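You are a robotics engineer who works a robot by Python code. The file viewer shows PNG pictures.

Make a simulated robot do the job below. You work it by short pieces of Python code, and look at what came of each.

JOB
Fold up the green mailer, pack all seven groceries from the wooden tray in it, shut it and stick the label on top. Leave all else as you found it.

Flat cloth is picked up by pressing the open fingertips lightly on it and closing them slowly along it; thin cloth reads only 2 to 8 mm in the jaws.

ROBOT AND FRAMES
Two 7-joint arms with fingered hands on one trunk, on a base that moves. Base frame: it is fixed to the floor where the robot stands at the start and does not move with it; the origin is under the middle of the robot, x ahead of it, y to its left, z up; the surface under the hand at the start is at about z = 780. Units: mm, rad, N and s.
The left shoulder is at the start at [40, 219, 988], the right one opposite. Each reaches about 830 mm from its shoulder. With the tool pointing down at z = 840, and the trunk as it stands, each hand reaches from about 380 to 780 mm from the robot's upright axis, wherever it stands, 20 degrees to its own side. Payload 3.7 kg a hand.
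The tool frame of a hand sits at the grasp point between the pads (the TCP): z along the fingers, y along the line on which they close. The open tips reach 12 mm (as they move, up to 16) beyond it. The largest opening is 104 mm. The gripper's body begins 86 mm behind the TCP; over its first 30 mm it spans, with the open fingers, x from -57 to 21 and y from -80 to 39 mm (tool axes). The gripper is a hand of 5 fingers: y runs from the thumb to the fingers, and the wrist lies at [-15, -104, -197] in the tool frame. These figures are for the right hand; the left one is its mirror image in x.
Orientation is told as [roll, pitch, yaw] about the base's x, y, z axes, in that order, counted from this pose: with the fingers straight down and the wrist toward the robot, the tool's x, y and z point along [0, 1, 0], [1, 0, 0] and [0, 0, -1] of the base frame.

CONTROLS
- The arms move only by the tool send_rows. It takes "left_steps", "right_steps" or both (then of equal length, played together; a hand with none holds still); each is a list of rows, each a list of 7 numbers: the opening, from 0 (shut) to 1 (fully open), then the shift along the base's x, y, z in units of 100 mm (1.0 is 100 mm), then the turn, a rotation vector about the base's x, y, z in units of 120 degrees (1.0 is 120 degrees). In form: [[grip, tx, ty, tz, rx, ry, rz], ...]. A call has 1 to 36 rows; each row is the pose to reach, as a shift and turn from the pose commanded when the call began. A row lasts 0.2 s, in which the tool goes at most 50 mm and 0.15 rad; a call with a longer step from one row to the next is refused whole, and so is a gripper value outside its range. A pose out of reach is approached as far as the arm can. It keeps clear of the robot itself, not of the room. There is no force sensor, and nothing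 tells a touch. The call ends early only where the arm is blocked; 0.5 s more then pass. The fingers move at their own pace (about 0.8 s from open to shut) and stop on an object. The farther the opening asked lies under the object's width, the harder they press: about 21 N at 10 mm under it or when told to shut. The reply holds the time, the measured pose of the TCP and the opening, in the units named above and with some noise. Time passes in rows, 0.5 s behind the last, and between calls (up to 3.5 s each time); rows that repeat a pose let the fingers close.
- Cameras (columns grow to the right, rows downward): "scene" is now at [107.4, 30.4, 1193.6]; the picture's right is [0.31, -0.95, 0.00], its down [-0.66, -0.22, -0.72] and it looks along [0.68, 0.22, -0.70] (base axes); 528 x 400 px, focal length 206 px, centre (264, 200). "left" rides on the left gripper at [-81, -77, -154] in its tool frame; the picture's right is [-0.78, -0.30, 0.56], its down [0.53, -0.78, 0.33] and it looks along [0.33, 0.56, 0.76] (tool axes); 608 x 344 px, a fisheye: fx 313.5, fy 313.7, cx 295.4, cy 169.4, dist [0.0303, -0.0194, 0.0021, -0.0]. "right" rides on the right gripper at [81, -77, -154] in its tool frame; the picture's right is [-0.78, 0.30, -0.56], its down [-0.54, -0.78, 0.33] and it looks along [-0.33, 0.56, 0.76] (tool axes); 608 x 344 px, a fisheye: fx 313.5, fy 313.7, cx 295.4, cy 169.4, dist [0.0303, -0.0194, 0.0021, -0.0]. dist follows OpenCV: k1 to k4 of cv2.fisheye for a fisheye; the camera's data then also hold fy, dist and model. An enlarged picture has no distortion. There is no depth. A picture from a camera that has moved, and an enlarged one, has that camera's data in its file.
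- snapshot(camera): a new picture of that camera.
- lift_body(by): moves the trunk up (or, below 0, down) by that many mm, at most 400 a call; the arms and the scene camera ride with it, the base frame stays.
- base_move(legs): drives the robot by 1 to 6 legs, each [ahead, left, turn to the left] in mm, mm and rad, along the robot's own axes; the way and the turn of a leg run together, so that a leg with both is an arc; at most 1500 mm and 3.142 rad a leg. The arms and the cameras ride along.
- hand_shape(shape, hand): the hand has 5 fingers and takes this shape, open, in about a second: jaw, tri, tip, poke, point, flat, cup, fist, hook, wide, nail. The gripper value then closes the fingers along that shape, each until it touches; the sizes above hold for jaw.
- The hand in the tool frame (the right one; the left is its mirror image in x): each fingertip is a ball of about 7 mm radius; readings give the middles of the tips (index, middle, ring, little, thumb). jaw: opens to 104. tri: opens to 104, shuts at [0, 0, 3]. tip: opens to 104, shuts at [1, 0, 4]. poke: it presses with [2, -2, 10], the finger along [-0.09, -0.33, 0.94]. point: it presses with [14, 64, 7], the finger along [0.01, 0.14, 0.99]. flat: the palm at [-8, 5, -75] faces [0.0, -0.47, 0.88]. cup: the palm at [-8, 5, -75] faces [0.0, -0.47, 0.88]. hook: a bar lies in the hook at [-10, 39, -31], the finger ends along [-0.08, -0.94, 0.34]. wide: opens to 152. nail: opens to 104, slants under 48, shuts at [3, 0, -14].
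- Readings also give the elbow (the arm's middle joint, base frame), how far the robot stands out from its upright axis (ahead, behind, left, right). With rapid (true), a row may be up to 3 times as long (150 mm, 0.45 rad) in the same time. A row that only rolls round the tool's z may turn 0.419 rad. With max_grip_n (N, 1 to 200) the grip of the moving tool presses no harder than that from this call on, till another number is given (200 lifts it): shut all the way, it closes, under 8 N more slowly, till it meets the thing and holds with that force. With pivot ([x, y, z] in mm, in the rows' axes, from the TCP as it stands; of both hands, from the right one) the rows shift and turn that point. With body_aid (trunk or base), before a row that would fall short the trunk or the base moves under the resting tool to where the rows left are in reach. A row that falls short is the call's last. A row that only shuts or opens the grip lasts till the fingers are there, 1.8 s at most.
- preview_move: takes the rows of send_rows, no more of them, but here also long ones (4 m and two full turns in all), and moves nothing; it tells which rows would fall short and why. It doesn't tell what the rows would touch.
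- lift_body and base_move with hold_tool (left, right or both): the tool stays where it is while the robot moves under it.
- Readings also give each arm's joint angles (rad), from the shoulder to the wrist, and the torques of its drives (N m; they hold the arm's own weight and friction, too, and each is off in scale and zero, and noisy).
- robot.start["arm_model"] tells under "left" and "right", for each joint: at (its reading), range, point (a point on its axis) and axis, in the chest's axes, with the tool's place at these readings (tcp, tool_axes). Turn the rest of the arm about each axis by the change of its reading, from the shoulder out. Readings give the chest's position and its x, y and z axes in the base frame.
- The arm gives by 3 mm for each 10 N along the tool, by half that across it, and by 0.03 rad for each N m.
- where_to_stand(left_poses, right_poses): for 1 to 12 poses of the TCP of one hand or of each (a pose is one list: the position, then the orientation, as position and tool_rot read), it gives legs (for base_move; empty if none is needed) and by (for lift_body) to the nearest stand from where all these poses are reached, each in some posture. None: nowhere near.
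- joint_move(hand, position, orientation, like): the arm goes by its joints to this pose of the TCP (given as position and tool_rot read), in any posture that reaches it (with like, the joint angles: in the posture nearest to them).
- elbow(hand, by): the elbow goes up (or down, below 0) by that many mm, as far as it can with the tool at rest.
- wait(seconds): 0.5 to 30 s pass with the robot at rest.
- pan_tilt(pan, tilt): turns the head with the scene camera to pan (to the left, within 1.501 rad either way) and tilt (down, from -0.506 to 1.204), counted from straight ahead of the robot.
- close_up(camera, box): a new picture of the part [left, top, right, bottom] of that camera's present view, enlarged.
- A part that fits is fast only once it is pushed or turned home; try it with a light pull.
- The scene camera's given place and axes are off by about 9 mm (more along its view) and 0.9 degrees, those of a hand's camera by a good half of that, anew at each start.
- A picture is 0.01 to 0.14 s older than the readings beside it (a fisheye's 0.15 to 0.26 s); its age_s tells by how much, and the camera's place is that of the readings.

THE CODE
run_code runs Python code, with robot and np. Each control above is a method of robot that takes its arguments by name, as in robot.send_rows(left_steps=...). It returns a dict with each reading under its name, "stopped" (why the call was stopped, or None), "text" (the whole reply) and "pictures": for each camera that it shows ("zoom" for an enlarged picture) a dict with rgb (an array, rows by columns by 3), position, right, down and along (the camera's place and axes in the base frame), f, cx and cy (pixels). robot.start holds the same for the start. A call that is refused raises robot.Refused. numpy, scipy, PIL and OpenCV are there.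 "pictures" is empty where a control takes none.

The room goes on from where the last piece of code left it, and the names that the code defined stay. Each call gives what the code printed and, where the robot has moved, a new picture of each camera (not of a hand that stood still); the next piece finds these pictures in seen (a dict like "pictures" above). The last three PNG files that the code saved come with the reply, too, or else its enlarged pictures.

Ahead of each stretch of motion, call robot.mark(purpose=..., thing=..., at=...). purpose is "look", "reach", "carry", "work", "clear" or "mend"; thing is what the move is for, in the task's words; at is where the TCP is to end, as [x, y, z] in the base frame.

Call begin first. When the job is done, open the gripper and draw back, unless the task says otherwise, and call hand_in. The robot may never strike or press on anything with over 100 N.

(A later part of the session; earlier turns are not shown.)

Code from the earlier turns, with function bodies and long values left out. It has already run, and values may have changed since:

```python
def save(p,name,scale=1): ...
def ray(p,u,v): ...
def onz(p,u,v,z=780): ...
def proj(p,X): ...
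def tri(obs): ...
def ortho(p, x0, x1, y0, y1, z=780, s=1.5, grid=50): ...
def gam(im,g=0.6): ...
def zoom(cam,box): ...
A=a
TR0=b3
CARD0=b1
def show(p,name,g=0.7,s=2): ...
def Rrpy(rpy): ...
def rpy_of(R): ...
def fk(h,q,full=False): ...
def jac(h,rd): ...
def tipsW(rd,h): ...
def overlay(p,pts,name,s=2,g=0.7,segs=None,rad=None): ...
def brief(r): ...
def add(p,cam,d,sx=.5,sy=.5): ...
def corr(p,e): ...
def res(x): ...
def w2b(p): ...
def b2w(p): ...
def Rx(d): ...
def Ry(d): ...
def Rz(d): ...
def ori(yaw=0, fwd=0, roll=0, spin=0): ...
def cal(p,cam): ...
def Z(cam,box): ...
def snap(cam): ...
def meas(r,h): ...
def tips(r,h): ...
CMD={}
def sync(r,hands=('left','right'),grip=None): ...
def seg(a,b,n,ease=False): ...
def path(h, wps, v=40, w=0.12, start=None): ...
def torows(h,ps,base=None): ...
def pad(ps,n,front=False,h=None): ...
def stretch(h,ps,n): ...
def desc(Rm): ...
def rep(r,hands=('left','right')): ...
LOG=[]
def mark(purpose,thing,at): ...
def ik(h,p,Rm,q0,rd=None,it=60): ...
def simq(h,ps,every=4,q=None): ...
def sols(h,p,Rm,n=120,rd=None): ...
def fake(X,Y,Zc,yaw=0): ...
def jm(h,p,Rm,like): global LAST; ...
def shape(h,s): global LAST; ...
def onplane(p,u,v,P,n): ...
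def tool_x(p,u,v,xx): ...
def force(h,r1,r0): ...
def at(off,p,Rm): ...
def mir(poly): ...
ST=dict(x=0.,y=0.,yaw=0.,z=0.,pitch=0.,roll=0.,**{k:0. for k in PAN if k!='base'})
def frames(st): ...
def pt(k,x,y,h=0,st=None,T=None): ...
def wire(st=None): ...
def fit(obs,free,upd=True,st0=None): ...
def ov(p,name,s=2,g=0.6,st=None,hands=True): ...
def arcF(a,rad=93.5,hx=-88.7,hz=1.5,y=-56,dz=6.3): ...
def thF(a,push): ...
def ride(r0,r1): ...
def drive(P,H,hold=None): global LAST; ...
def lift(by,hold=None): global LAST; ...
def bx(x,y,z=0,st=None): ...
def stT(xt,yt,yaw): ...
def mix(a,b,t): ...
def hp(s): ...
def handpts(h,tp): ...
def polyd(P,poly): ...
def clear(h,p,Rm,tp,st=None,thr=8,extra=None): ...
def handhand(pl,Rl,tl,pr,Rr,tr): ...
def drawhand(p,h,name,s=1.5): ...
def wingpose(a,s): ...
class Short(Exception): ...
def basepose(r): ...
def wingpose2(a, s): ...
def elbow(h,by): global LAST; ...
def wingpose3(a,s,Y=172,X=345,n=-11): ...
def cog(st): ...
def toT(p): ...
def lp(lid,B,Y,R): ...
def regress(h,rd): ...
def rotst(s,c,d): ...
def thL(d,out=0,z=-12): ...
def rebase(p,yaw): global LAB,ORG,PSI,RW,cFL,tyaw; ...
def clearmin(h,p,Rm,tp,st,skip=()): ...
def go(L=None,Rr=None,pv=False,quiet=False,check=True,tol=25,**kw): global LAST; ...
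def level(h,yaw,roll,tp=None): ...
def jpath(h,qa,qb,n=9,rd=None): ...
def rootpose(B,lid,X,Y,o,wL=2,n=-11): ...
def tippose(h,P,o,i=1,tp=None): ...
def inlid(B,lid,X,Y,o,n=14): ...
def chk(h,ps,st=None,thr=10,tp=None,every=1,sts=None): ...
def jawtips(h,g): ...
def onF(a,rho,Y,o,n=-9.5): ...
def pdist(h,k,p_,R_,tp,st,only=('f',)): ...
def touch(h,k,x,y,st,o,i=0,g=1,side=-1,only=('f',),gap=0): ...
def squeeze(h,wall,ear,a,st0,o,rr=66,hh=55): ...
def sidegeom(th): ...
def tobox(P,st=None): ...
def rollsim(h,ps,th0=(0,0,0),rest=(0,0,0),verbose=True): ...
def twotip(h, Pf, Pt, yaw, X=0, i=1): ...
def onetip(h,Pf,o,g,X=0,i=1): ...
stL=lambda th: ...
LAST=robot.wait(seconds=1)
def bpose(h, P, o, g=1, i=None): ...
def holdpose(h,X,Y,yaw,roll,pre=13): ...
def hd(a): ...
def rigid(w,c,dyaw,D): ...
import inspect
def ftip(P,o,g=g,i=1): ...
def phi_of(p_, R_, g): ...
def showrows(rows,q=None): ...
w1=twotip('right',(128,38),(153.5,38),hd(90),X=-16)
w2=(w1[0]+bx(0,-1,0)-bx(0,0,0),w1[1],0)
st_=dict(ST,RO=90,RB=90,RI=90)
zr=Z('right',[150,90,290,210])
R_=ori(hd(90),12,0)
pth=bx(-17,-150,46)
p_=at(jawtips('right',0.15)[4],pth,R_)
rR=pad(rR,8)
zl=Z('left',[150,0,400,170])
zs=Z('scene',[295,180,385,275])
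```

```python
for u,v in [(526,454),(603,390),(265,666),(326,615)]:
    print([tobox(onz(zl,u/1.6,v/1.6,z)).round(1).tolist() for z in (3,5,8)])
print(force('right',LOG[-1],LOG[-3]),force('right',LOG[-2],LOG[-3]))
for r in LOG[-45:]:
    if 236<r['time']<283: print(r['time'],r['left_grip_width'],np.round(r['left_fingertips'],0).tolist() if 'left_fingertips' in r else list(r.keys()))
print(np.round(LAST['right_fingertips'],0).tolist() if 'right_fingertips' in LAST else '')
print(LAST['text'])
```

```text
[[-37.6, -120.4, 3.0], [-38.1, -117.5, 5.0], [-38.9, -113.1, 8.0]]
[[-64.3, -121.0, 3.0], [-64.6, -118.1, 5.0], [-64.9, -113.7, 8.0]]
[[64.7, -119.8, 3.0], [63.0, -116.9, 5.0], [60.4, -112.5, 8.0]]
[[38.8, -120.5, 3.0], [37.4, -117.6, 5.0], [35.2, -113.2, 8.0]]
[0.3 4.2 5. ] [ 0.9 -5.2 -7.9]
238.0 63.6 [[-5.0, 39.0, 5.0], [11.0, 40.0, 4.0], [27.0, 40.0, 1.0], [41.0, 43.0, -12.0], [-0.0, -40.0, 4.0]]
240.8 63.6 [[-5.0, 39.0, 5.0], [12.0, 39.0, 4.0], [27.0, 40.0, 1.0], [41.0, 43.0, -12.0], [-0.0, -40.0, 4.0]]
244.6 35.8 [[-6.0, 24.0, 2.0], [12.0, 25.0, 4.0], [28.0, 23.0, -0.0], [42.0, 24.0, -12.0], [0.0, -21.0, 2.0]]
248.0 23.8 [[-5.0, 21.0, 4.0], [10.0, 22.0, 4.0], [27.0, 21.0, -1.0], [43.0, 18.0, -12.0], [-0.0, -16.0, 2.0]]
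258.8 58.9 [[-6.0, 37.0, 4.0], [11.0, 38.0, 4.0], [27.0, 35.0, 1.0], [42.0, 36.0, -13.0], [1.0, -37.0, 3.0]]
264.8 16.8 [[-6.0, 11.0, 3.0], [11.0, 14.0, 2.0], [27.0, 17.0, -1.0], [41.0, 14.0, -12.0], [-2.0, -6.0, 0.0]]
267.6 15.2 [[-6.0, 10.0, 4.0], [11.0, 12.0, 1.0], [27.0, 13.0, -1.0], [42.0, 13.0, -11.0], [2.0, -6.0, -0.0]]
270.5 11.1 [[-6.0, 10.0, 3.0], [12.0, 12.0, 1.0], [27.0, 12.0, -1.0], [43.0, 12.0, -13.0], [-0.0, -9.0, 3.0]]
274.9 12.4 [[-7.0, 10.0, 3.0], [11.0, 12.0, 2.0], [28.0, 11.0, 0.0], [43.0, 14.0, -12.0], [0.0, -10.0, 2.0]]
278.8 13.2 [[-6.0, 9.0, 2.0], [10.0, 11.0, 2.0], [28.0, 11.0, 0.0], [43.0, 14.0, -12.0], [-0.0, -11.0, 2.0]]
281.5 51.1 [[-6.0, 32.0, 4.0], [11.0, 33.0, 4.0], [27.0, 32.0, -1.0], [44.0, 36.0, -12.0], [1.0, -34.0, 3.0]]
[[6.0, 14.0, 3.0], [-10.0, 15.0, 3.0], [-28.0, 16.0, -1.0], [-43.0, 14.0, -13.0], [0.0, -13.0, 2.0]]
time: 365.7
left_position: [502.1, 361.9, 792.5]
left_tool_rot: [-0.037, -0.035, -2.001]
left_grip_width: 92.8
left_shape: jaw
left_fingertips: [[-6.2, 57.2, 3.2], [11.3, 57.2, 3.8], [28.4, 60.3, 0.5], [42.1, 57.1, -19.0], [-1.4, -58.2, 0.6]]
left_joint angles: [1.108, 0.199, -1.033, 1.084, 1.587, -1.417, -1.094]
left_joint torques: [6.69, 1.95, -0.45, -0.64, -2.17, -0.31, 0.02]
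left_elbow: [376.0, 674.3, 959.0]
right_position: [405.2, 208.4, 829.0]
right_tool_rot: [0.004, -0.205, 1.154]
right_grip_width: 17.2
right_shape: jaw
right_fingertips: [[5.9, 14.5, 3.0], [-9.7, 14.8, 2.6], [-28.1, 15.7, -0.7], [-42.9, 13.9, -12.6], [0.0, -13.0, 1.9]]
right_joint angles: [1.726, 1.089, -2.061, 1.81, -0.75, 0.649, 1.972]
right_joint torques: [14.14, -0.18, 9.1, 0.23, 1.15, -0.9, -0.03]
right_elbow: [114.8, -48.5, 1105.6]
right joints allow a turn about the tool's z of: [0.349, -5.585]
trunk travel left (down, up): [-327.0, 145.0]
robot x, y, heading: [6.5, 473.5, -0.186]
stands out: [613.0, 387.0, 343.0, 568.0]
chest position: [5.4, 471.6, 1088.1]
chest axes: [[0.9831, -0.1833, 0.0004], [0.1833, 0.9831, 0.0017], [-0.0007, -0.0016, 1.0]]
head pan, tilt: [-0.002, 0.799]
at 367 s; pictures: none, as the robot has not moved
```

```python
def pinch(Pt,fw,g,X=-16,gt=None):
    R_=ori(hd(90),fw,0);return at(jawtips('right',g if gt is None else gt)[4],bx(X,-Pt[0],Pt[1]),R_),R_,g
w=[(*pinch((155,44),8,0.33),3),(*pinch((155,24),-3,0.36),3),(*pinch((152,25),2,0,gt=0.16),4),(*pinch((152,27),13,0,gt=0.06),5)]
rR=path('right',w);rR=pad(rR,len(rR)+1)
chk('right',rR[3:],st=dict(ST,RO=90,RB=100,RI=65,lid=15,B=88),thr=4,every=2)
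mark('work','right inner wall of the green mailer',w[-1][0])
go(Rr=rR,quiet=True);rep(LAST);print([tobox(t).round(1).tolist() for t in tips(LAST,'right')])
zl=Z('left',[150,0,400,170]);ov(zl,'l.png',s=1.6,g=0.45,st=st_)
zs=Z('scene',[295,180,385,275]);show(zs,'s.png',g=0.45,s=2)
```

```text
0 [ -54. -132.   42.]  [1.8, 1.0, -2.2, 1.8, -0.9, 0.6, 2.2] [-274. -427.  343.] ['RO:th10=2']
2 [ -54. -131.   25.]  [1.9, 0.9, -2.3, 1.8, -1.0, 0.6, 2.3] [-251. -406.  359.] ['RO:th10=2', 'RB:th3=4']
4 [ -55. -134.   27.]  [1.8, 0.9, -2.2, 1.8, -1.0, 0.6, 2.3] [-260. -415.  352.] ['eFR:f0_8=2', 'eFR:f1_8=1', 'RO:th10=-4', 'RI:f0_8=-8', 'RI:f1_8=-8', 'RI:f2_8=-6', 'RI:f3_8=-1']
6 [ -56. -138.   28.]  [1.8, 1.0, -2.2, 1.8, -0.9, 0.6, 2.2] [-269. -424.  344.] ['eFR:f0_8=-7', 'eFR:f1_7=-5', 'eBR:f2_8=-3', 'eBR:f3_8=-0', 'RO:th10=-8', 'RI:f0_6=-7', 'RI:f1_6=-6', 'RI:f2_7=-7', 'RI:f3_7=-8']
8 [ -56. -140.   30.]  [1.8, 1.0, -2.1, 1.8, -0.9, 0.6, 2.1] [-282. -434.  330.] ['eFR:f0_7=-8', 'eFR:f1_6=-5', 'eBR:f2_8=-5', 'eBR:f3_8=-3', 'RO:th10=-7', 'RI:f0_6=-8', 'RI:f1_6=-8', 'RI:f2_6=-8', 'RI:f3_7=-7']
10 [ -57. -142.   32.]  [1.7, 1.1, -2.1, 1.8, -0.8, 0.6, 2.0] [-293. -442.  318.] ['eFR:f0_5=-8', 'eFR:f1_5=-6', 'eBR:f2_8=-8', 'eBR:f3_8=-7', 'RO:f0_8=2', 'RO:f1_8=2', 'RO:f2_8=2', 'RO:f3_8=2', 'RO:th10=-5', 'RB:f3_3=1', 'RI:f0_5=-8', 'RI:f1_5=-7', 'RI:f2_5=-7', 'RI:f3_6=-8']
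12 [ -57. -144.   32.]  [1.7, 1.1, -2.0, 1.8, -0.7, 0.6, 1.9] [-299. -446.  311.] ['eFR:f0_4=-9', 'eFR:f1_5=-6', 'eBR:f2_7=-8', 'eBR:f3_7=-8', 'RO:f0_8=1', 'RO:f1_8=1', 'RO:f2_8=1', 'RO:f3_8=0', 'RO:th10=-4', 'RB:f0_3=3', 'RB:f2_3=2', 'RB:f3_3=-2', 'RI:f0_5=-8', 'RI:f1_5=-8', 'RI:f2_5=-8', 'RI:f3_5=-8']
t 370.4 stopped None
 left p [10.2 32.6 13.2] err [ 2.  -4.8 12.2] yfr [-104.     1.8   -2.2] w 92.9 jaw q [1.11, 0.2, -1.03, 1.09, 1.58, -1.42, -1.09] elb [-172.  316.  179.]
 right p [ -56.5 -141.3   28.5] err [ 0.4  2.2 -3.9] yfr [77.3 12.3 -0.1] w 14.3 jaw q [1.65, 1.09, -2.03, 1.78, -0.73, 0.64, 1.89] elb [-294. -441.  311.]
[[-22.0, -125.3, 27.7], [-6.0, -124.3, 28.8], [11.8, -124.1, 32.6], [25.4, -123.9, 44.2], [-17.0, -149.3, 24.4]]
at 371 s; pictures: scene, right, l.png, s.png
```

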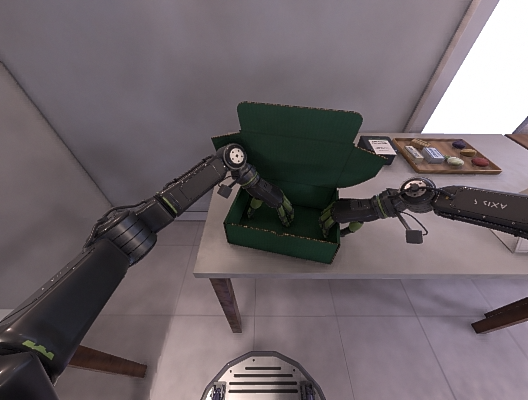

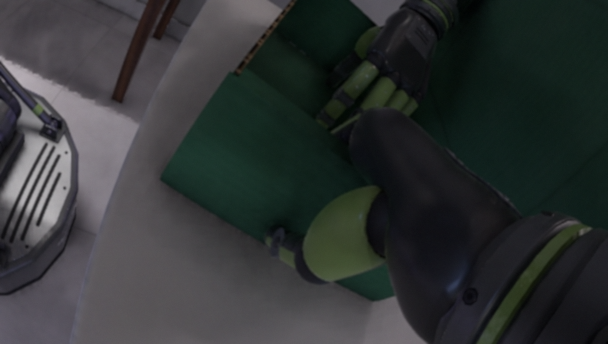

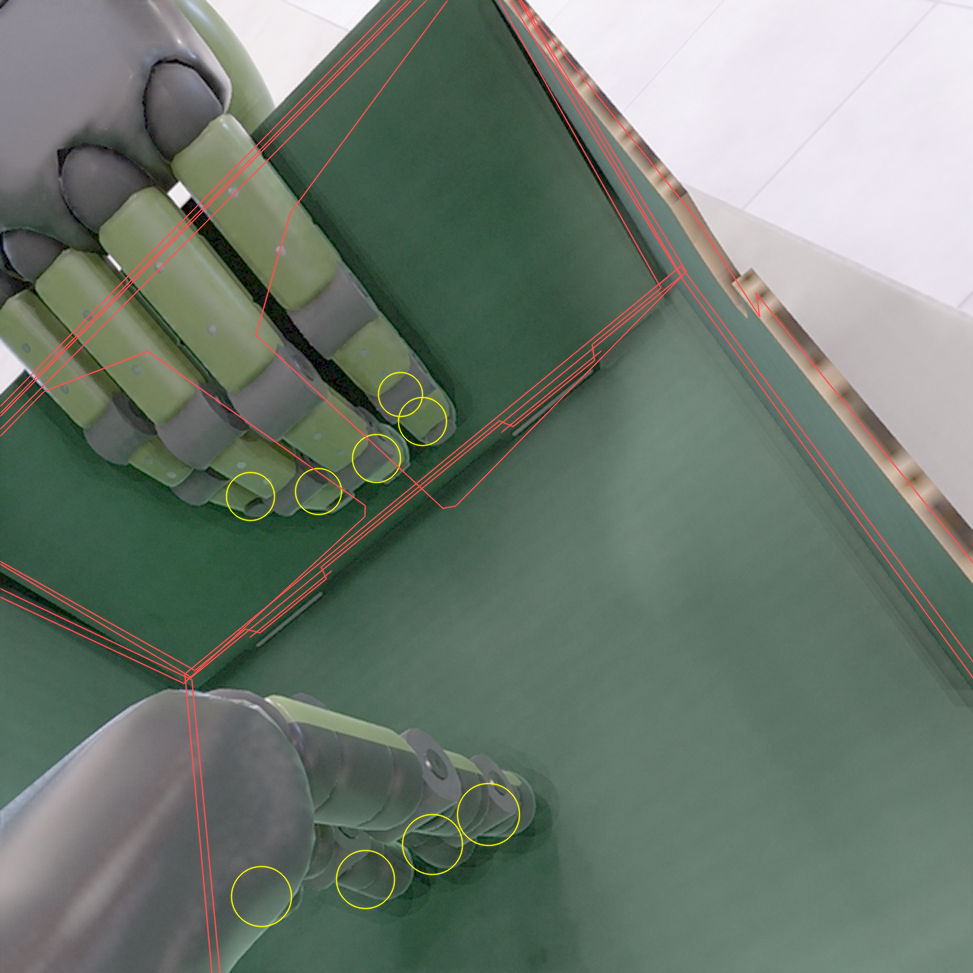

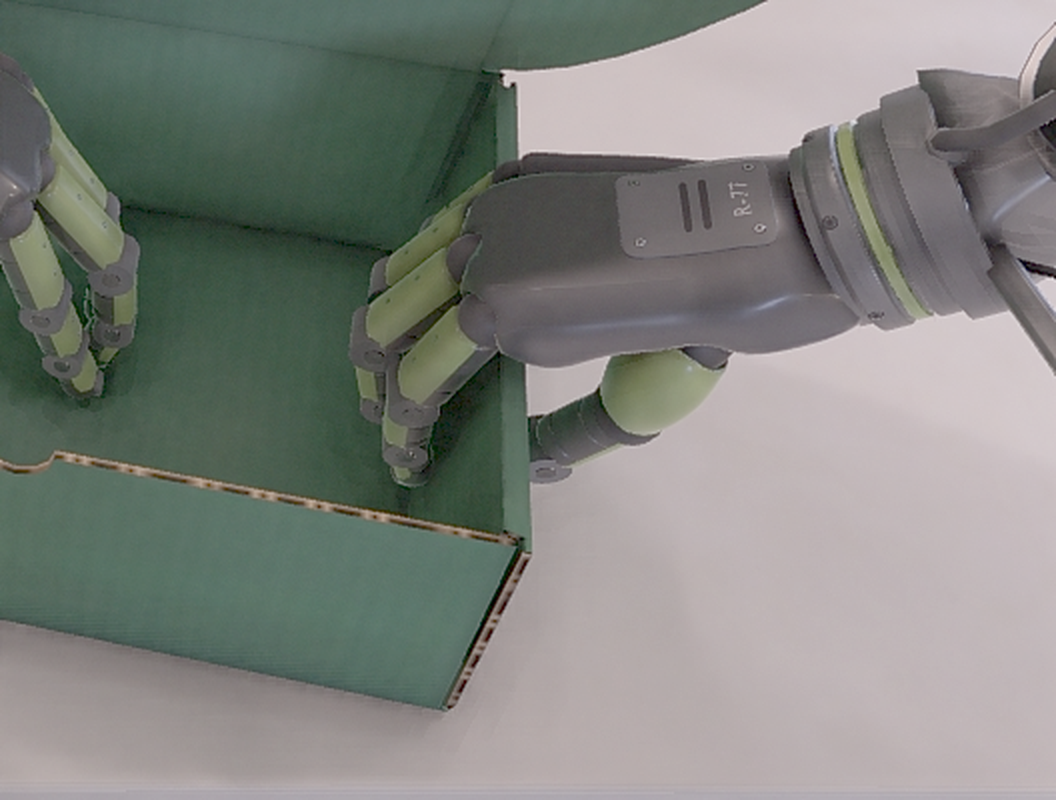

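```python
zl=Z('left',[190,20,350,150]);ov(zl,'l.png',s=1.6,g=0.35,st=st_,hands=False);show(zl,'l2.png',g=0.35,s=1.6)
```

```text
at 373 s; pictures: l.png, l2.png
```

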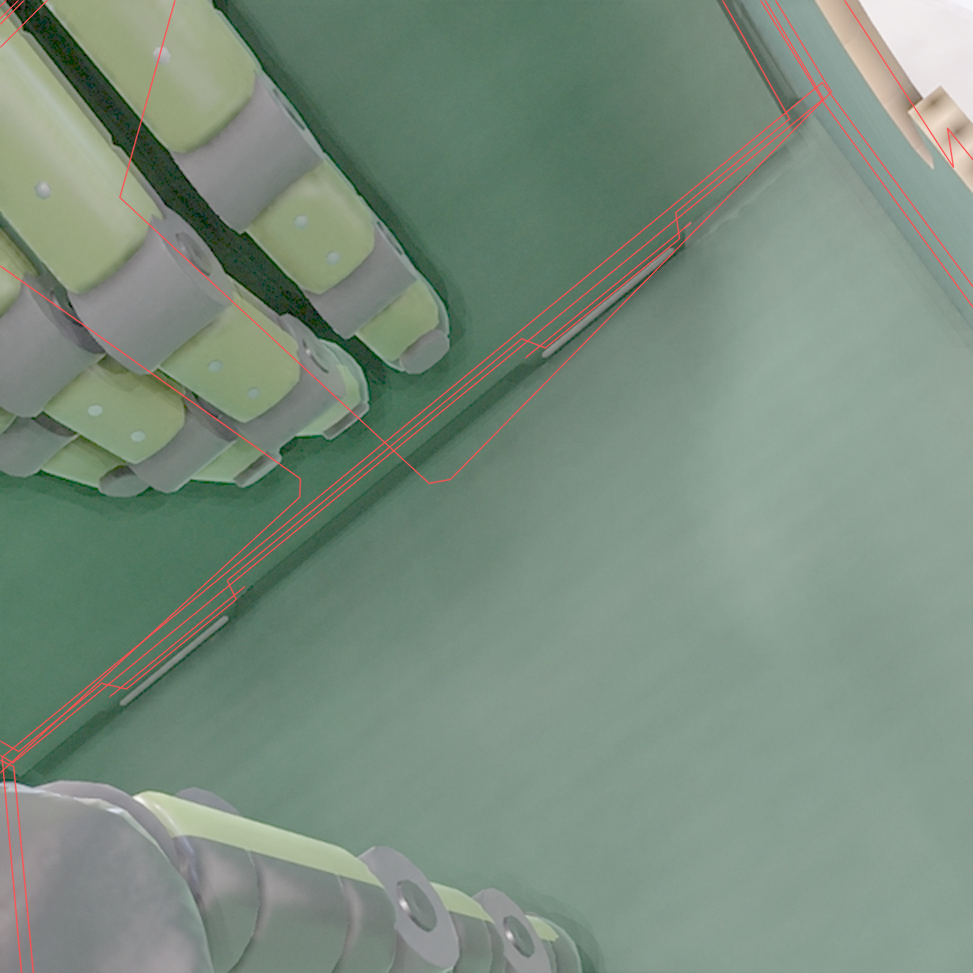

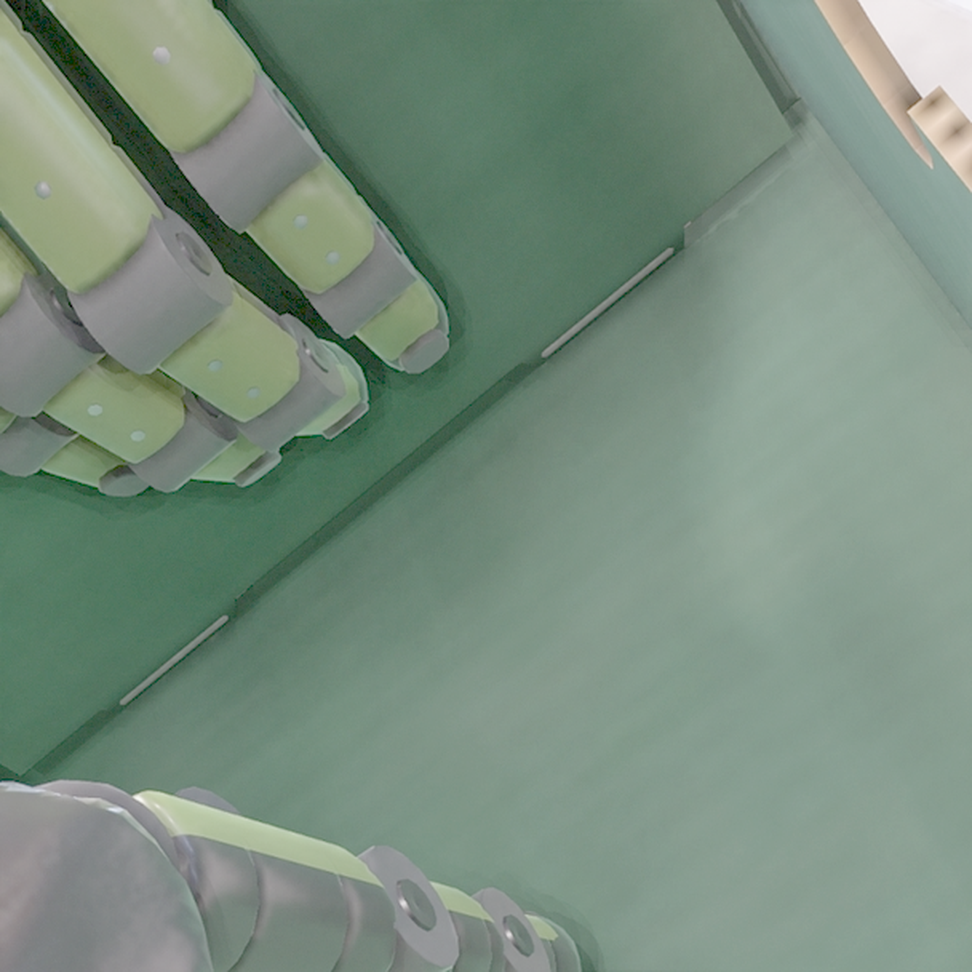

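```python
for u,v in [(545,355),(671,251),(123,703),(226,619)]:
    print([tobox(onz(zl,u/1.6,v/1.6,z)).round(1).tolist() for z in (3,4,5)])
for u,v in [(535,360),(685,224),(790,137),(235,600),(108,710),(22,772)]:
    print('edge',[tobox(onz(zl,u/1.6,v/1.6,z)).round(1).tolist() for z in (5,7)])
zr=Z('right',[130,40,400,310]);ov(zr,'r.png',s=1.6,g=0.45,st=st_,hands=False)
```

```text
[[-36.9, -133.4, 3.0], [-37.2, -131.9, 4.0], [-37.4, -130.4, 5.0]]
[[-64.0, -133.8, 3.0], [-64.1, -132.3, 4.0], [-64.2, -130.8, 5.0]]
[[66.0, -132.1, 3.0], [65.1, -130.6, 4.0], [64.2, -129.1, 5.0]]
[[39.0, -132.3, 3.0], [38.3, -130.8, 4.0], [37.6, -129.2, 5.0]]
edge [[-35.5, -131.1, 5.0], [-36.0, -128.1, 7.0]]
edge [[-68.3, -134.2, 5.0], [-68.5, -131.2, 7.0]]
edge [[-89.6, -134.5, 5.0], [-89.5, -131.5, 7.0]]
edge [[34.8, -132.1, 5.0], [33.4, -129.1, 7.0]]
edge [[68.1, -130.4, 5.0], [66.3, -127.4, 7.0]]
edge [[91.4, -132.5, 5.0], [89.3, -129.4, 7.0]]
at 375 s; pictures: r.png
```

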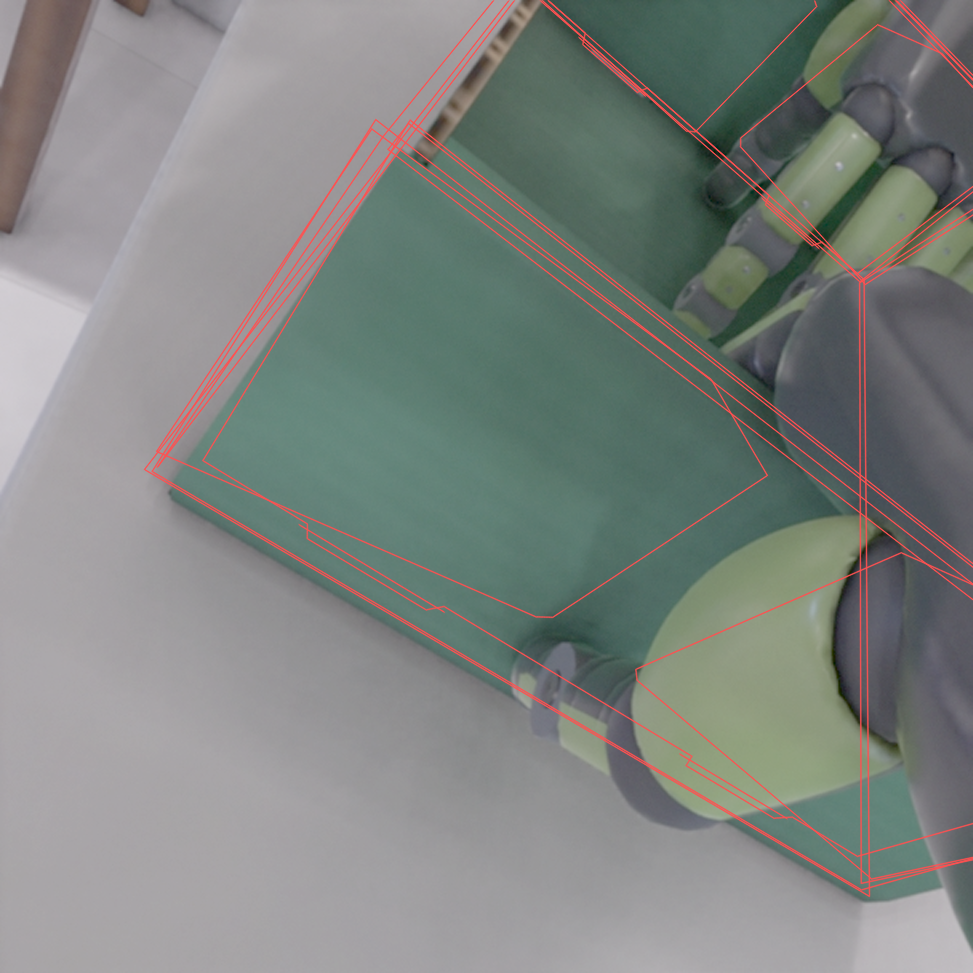

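```python
w=[(*pinch((156,25),21,0,gt=0.06),4)]
rR=path('right',w);rR=pad(rR,len(rR)+2)
go(Rr=rR,quiet=True);rep(LAST);print([tobox(t).round(1).tolist() for t in tips(LAST,'right')])
zl=Z('left',[190,20,350,150]);show(zl,'l.png',g=0.35,s=1.6)
zs=Z('scene',[295,180,385,275]);show(zs,'s.png',g=0.45,s=2)
```

```text
t 378.8 stopped None
 left p [10.3 33.  13.6] err [ 2.1 -4.3 12.6] yfr [-104.4    1.7   -2. ] w 90.7 jaw q [1.11, 0.19, -1.04, 1.08, 1.58, -1.42, -1.09] elb [-173.  316.  183.]
 right p [ -58.5 -144.8   30.5] err [-0.5  3.4 -1.2] yfr [78.2 17.7 -0.3] w 11.7 jaw q [1.55, 1.13, -1.94, 1.74, -0.6, 0.68, 1.72] elb [-308. -447.  299.]
[[-23.6, -131.8, 29.8], [-6.1, -132.5, 33.0], [8.5, -132.3, 34.9], [25.6, -126.2, 48.3], [-18.0, -154.1, 24.2]]
at 380 s; pictures: scene, right, l.png, s.png
```

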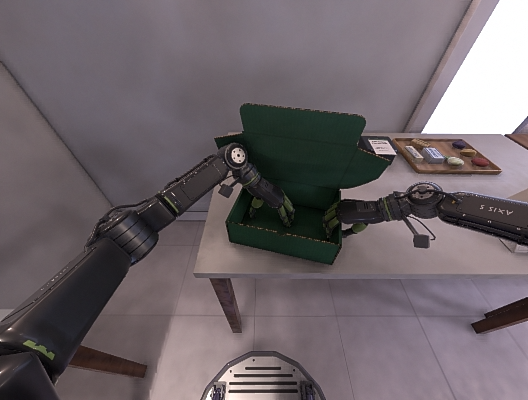

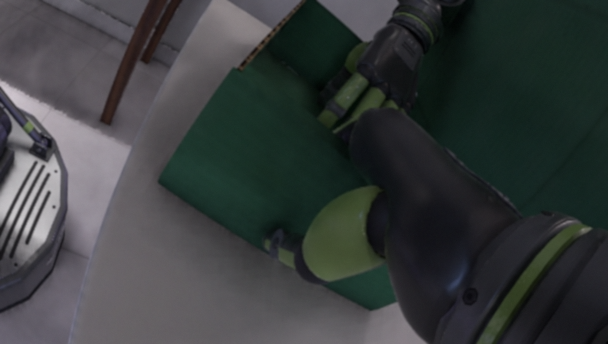

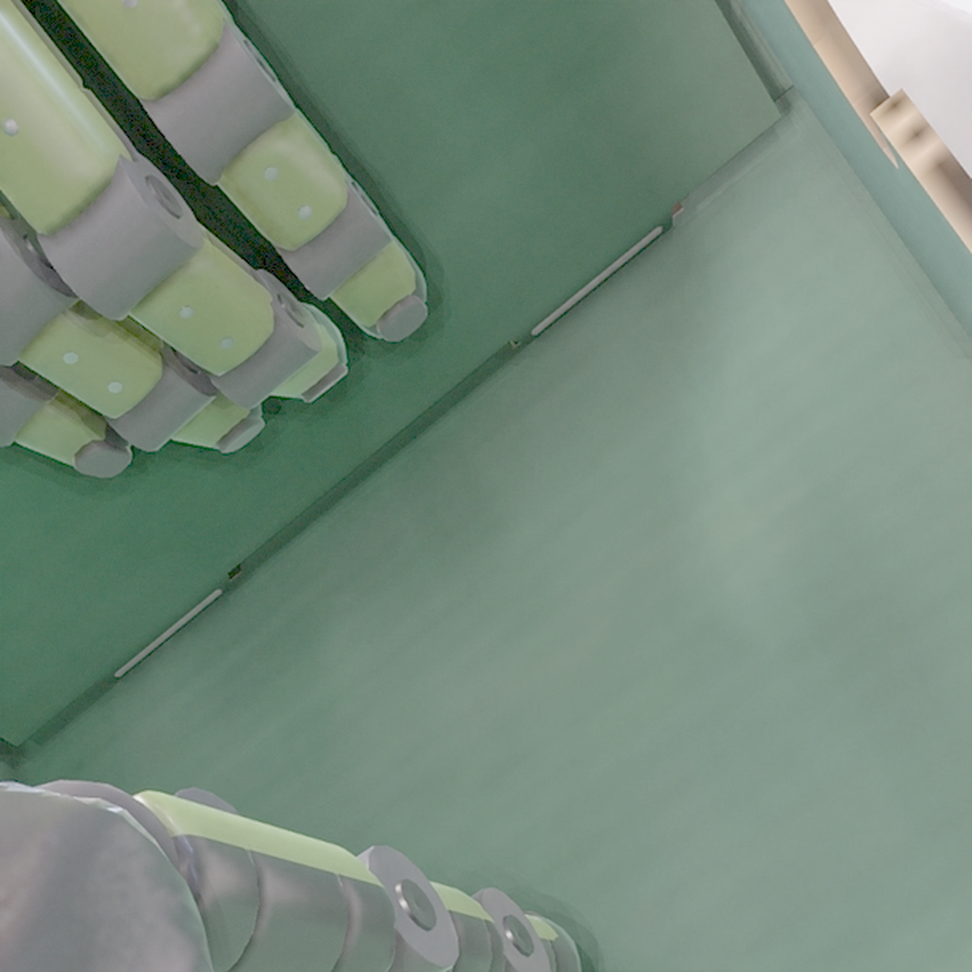

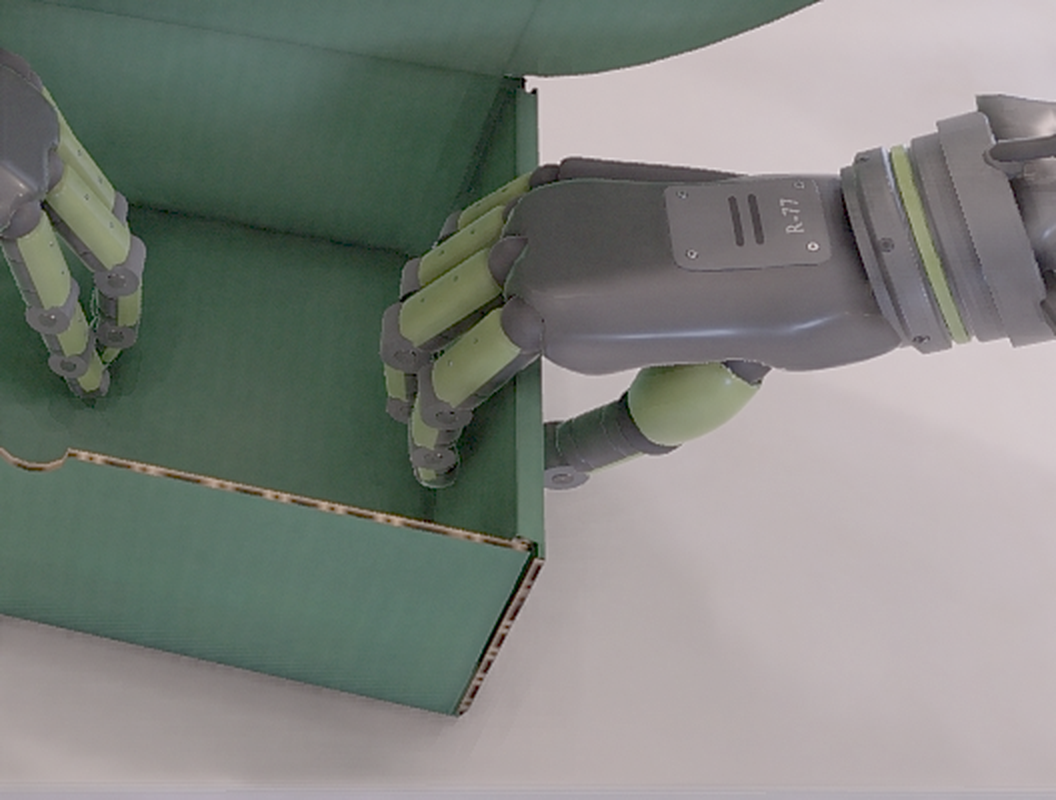

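```python
r0=LAST;R_=ori(hd(90),0,0);pc=bx(-16,-144,0)
rR=path('right',[(pc+[0,0,26],R_,0,5)])
go(Rr=rR,quiet=True);print(LAST['right_grip_width'])
rR=path('right',[(pc+[0,0,-6],R_,0,6)]);rR=pad(rR,7)
go(Rr=rR,quiet=True,tol=40,max_grip_n=10);rep(LAST);print([tobox(t).round(1).tolist() for t in tips(LAST,'right')])
zl=Z('left',[190,20,350,150]);show(zl,'l.png',g=0.35,s=1.6)
zs=Z('scene',[295,180,385,275]);show(zs,'s.png',g=0.45,s=2)
```

```text
10.8
t 385.0 stopped None
 left p [ 9.  34.3 13.4] err [ 0.8 -3.1 12.4] yfr [-104.1    1.6   -1.8] w 92.5 jaw q [1.11, 0.2, -1.03, 1.08, 1.58, -1.41, -1.1] elb [-171.  319.  179.]
 right p [ -54.1 -142.8   12.3] err [ 3.2  2.8 18.3] yfr [76.2  0.9 -1.4] w 12.5 jaw q [1.78, 0.97, -2.18, 1.8, -0.98, 0.6, 2.2] elb [-267. -419.  337.]
[[-19.2, -131.9, 10.2], [-2.7, -130.8, 10.7], [14.5, -132.2, 13.2], [29.2, -124.5, 24.9], [-14.0, -151.9, 9.1]]
at 386 s; pictures: scene, right, l.png, s.png
```

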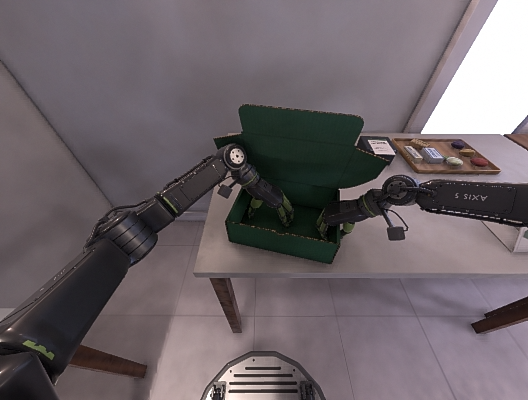

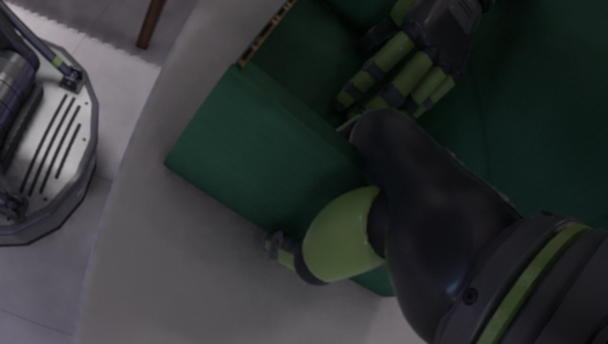

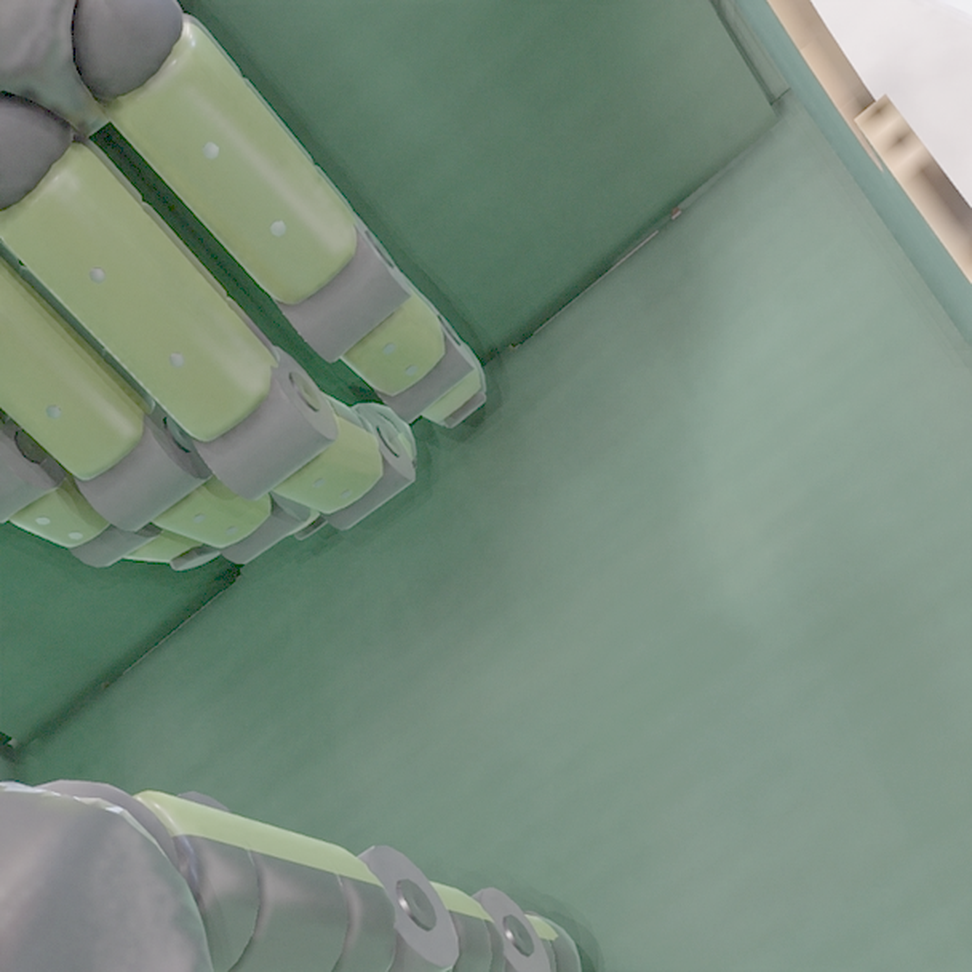

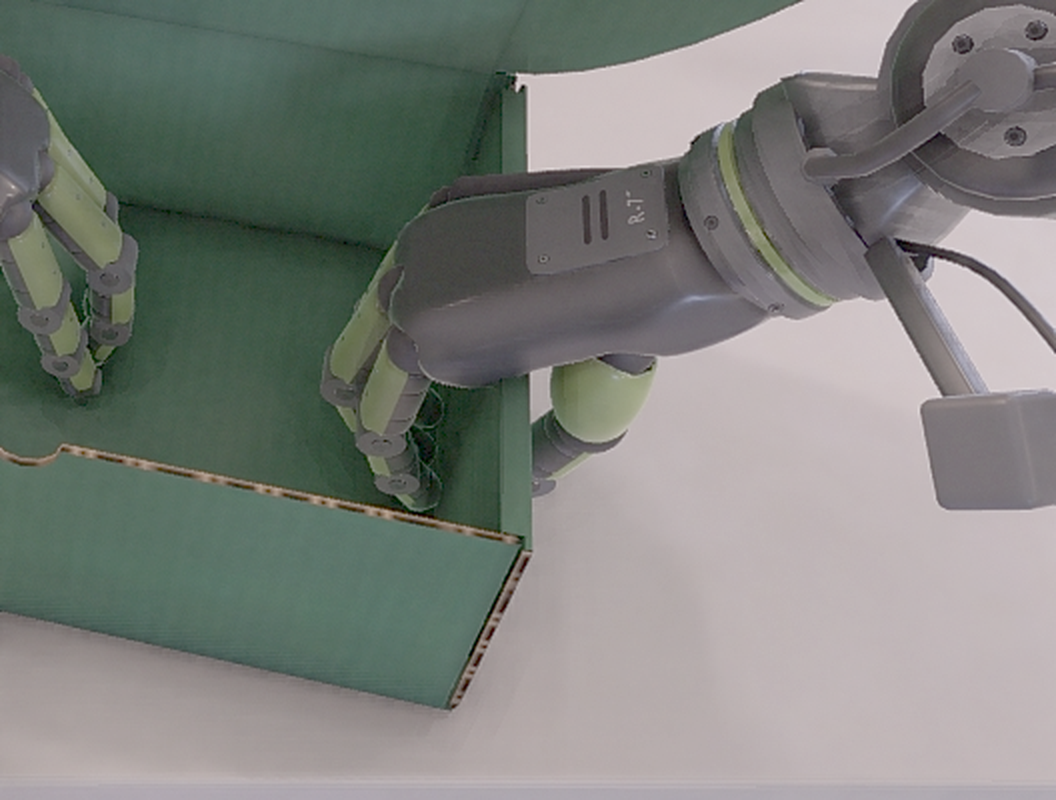

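```python
zl=Z('left',[265,35,325,95]);show(zl,'l.png',g=0.35,s=1.4)
zl2=Z('left',[185,100,245,160]);show(zl2,'l2.png',g=0.35,s=1.4)
print(force('right',LAST,r0))
```

```text
[  5.7  23.6 -39.6]
at 388 s; pictures: l.png, l2.png
```

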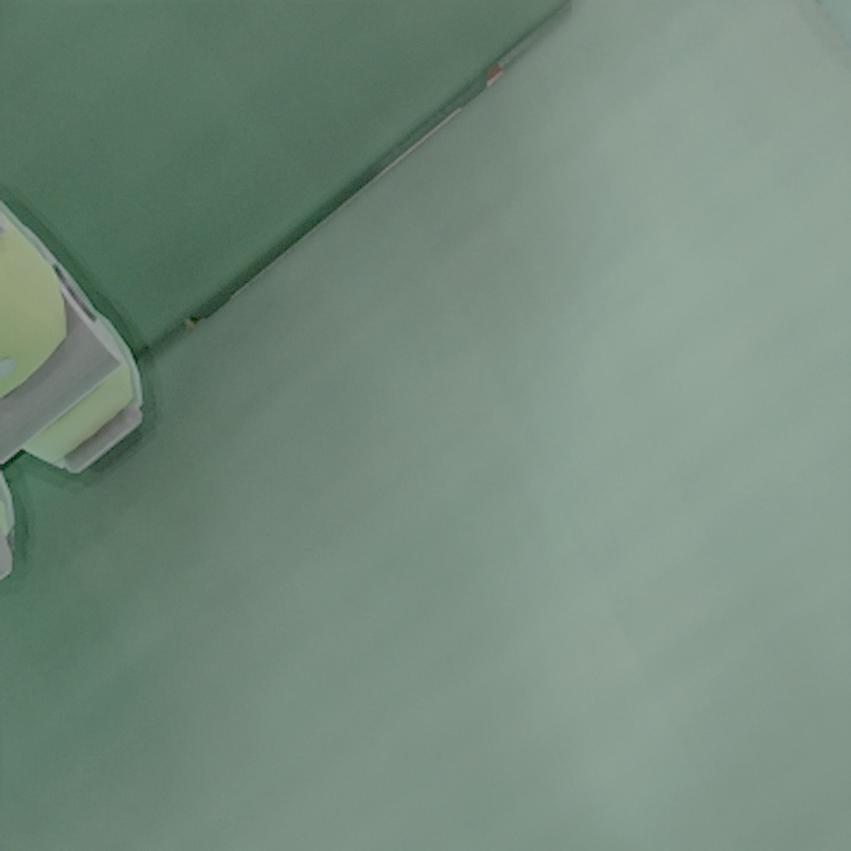

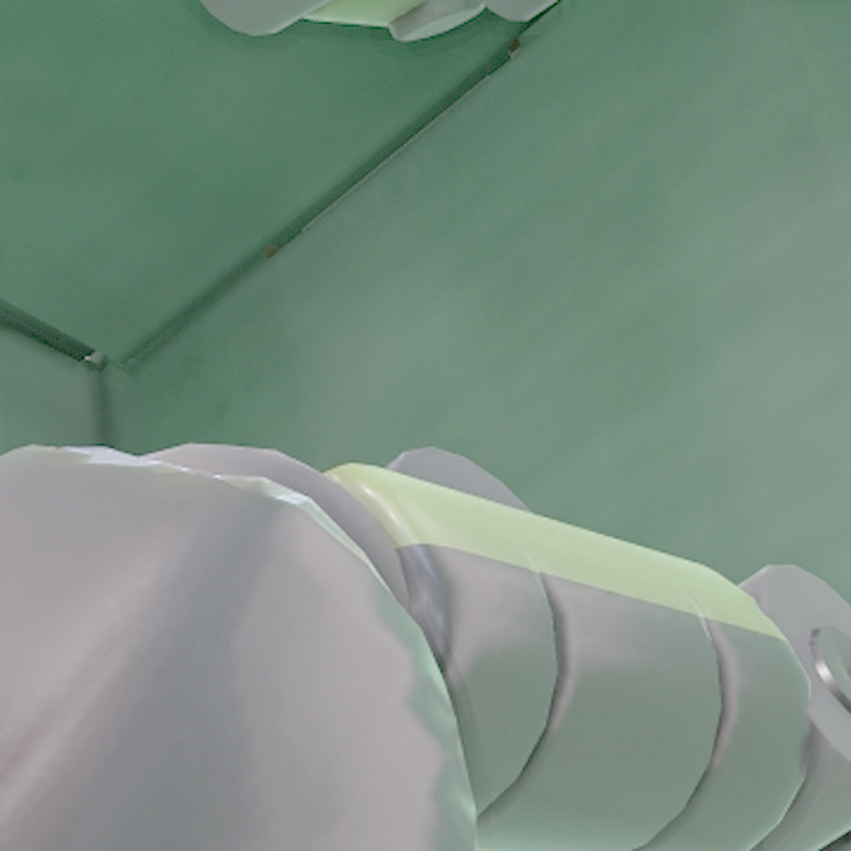

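```python
zt=Z('scene',[385,115,510,210]);show(zt,'t.png',g=0.7,s=2)
zw=Z('scene',[330,90,528,290]);show(zw,'w.png',g=0.7,s=2)
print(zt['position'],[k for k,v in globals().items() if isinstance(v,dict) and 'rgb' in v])
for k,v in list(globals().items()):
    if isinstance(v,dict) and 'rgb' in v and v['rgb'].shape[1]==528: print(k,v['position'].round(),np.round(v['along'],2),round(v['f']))
```

```text
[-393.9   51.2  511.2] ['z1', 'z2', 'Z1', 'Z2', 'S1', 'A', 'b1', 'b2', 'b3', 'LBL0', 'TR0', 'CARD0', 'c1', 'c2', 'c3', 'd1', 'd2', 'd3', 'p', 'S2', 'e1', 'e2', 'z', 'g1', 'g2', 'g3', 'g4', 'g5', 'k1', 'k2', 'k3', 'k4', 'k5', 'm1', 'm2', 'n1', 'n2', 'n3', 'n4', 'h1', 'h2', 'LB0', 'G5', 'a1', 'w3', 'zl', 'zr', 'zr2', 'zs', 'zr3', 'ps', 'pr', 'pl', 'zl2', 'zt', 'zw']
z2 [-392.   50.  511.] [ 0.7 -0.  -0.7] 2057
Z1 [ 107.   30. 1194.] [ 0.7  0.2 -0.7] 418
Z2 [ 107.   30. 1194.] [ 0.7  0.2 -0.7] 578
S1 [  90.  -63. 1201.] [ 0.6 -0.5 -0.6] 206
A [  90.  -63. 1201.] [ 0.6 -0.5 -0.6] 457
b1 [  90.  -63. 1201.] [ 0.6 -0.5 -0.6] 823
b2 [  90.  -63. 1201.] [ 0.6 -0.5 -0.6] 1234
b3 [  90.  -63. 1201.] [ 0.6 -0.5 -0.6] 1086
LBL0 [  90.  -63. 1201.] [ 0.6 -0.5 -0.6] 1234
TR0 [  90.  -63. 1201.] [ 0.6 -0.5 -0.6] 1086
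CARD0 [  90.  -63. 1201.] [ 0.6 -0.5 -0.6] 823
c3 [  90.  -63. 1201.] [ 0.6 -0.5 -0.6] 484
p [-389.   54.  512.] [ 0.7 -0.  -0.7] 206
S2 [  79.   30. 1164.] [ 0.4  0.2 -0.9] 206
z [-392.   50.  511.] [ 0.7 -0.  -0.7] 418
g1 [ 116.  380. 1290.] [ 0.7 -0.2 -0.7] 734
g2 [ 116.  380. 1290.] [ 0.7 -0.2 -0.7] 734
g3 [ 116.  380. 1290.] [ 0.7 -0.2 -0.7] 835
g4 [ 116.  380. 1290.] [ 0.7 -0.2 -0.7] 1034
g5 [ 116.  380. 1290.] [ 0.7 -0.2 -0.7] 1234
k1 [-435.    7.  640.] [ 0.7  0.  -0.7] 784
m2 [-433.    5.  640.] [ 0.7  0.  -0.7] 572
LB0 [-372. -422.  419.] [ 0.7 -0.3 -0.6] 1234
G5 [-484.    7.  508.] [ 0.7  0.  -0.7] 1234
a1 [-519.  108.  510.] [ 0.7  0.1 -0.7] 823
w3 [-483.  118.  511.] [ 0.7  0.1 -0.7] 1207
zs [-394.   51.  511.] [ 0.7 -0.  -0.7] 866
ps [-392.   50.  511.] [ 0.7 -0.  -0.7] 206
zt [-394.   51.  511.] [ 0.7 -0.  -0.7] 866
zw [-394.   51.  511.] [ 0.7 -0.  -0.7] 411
at 391 s; pictures: t.png, w.png
```

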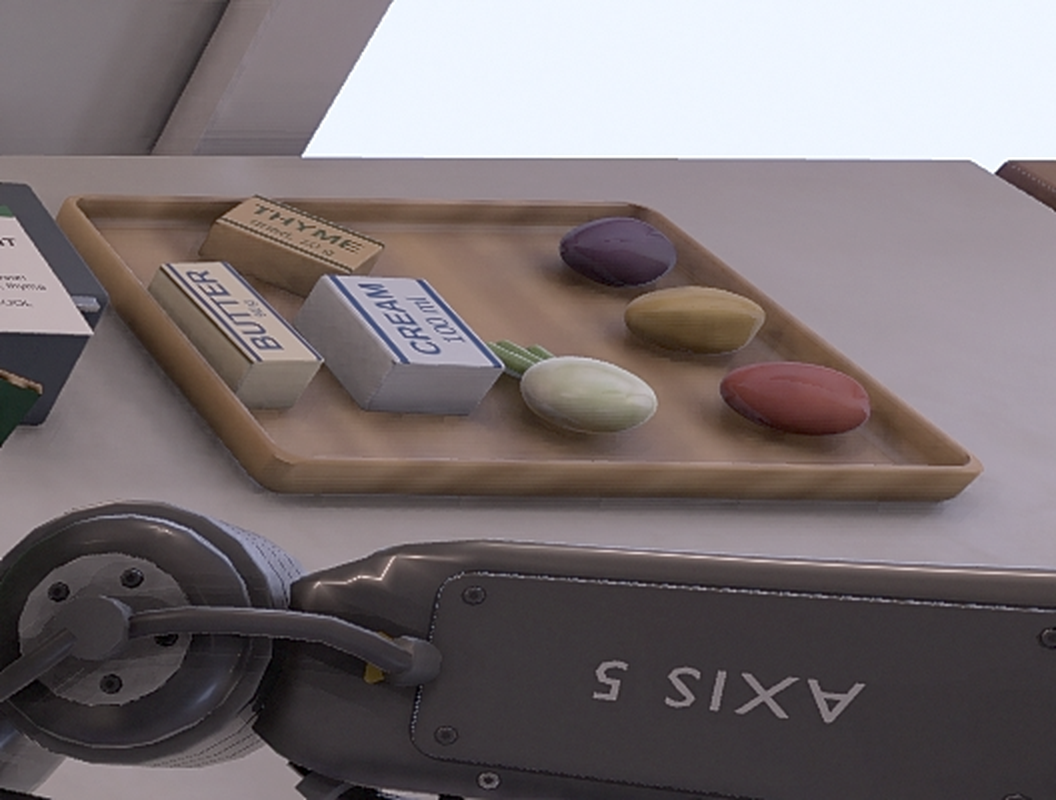

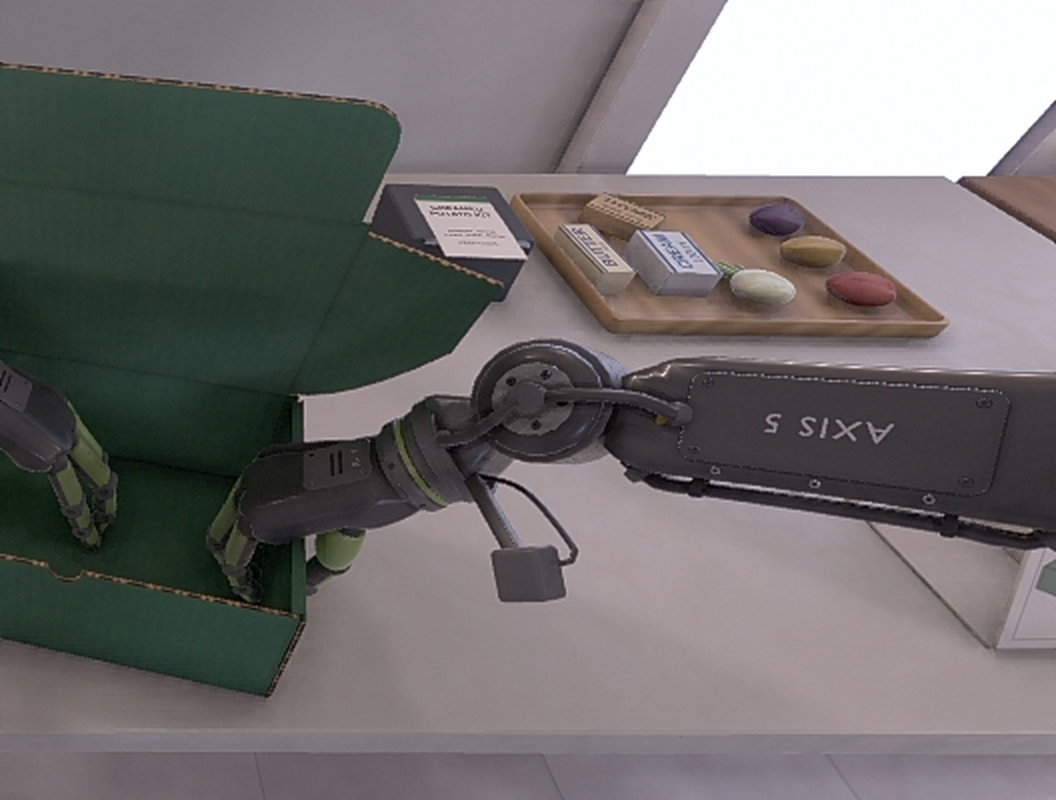

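```python
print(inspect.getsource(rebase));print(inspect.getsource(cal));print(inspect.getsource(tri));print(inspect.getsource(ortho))
TRW=rebase(TR0);AW=rebase(A);CW=rebase(CARD0)
print(TRW['position'],AW['position'])
show(TR0,'t.png',g=0.7,s=2);show(A,'a.png',g=0.7,s=2);show(CARD0,'c.png',g=0.7,s=2)
```

```text
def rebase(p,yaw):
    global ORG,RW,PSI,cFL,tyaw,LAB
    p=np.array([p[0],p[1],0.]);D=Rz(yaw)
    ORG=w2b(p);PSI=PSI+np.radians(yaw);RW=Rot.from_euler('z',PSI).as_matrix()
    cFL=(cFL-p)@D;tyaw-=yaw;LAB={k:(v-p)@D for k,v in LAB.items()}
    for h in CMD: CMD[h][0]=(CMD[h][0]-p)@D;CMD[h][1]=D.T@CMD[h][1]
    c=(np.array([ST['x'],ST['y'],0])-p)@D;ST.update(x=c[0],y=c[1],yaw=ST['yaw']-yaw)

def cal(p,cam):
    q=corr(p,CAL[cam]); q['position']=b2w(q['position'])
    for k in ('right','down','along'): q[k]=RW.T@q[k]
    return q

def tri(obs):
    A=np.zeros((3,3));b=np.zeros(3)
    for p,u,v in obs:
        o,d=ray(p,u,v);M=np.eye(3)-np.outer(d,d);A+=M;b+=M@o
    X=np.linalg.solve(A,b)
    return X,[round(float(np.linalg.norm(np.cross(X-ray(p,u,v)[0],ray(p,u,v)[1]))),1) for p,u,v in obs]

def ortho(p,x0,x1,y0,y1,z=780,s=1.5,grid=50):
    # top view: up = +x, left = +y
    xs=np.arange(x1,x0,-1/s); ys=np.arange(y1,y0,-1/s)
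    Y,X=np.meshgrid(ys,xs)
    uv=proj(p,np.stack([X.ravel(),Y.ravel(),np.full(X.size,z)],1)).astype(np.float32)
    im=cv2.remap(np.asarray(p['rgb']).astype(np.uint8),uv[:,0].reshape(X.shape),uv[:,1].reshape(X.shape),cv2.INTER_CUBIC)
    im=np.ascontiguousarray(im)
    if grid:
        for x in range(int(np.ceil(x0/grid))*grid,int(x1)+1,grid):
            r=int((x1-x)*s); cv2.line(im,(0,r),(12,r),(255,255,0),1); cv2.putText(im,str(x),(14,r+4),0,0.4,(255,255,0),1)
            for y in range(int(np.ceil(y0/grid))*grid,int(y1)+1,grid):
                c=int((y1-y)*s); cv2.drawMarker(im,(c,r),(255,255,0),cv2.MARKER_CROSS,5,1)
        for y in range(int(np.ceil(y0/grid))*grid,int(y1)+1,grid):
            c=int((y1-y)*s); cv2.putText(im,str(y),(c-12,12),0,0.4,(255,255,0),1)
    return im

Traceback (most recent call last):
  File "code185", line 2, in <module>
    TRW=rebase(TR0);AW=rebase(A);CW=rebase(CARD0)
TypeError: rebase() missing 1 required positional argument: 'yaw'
at 391 s; pictures: none, as the robot has not moved
```

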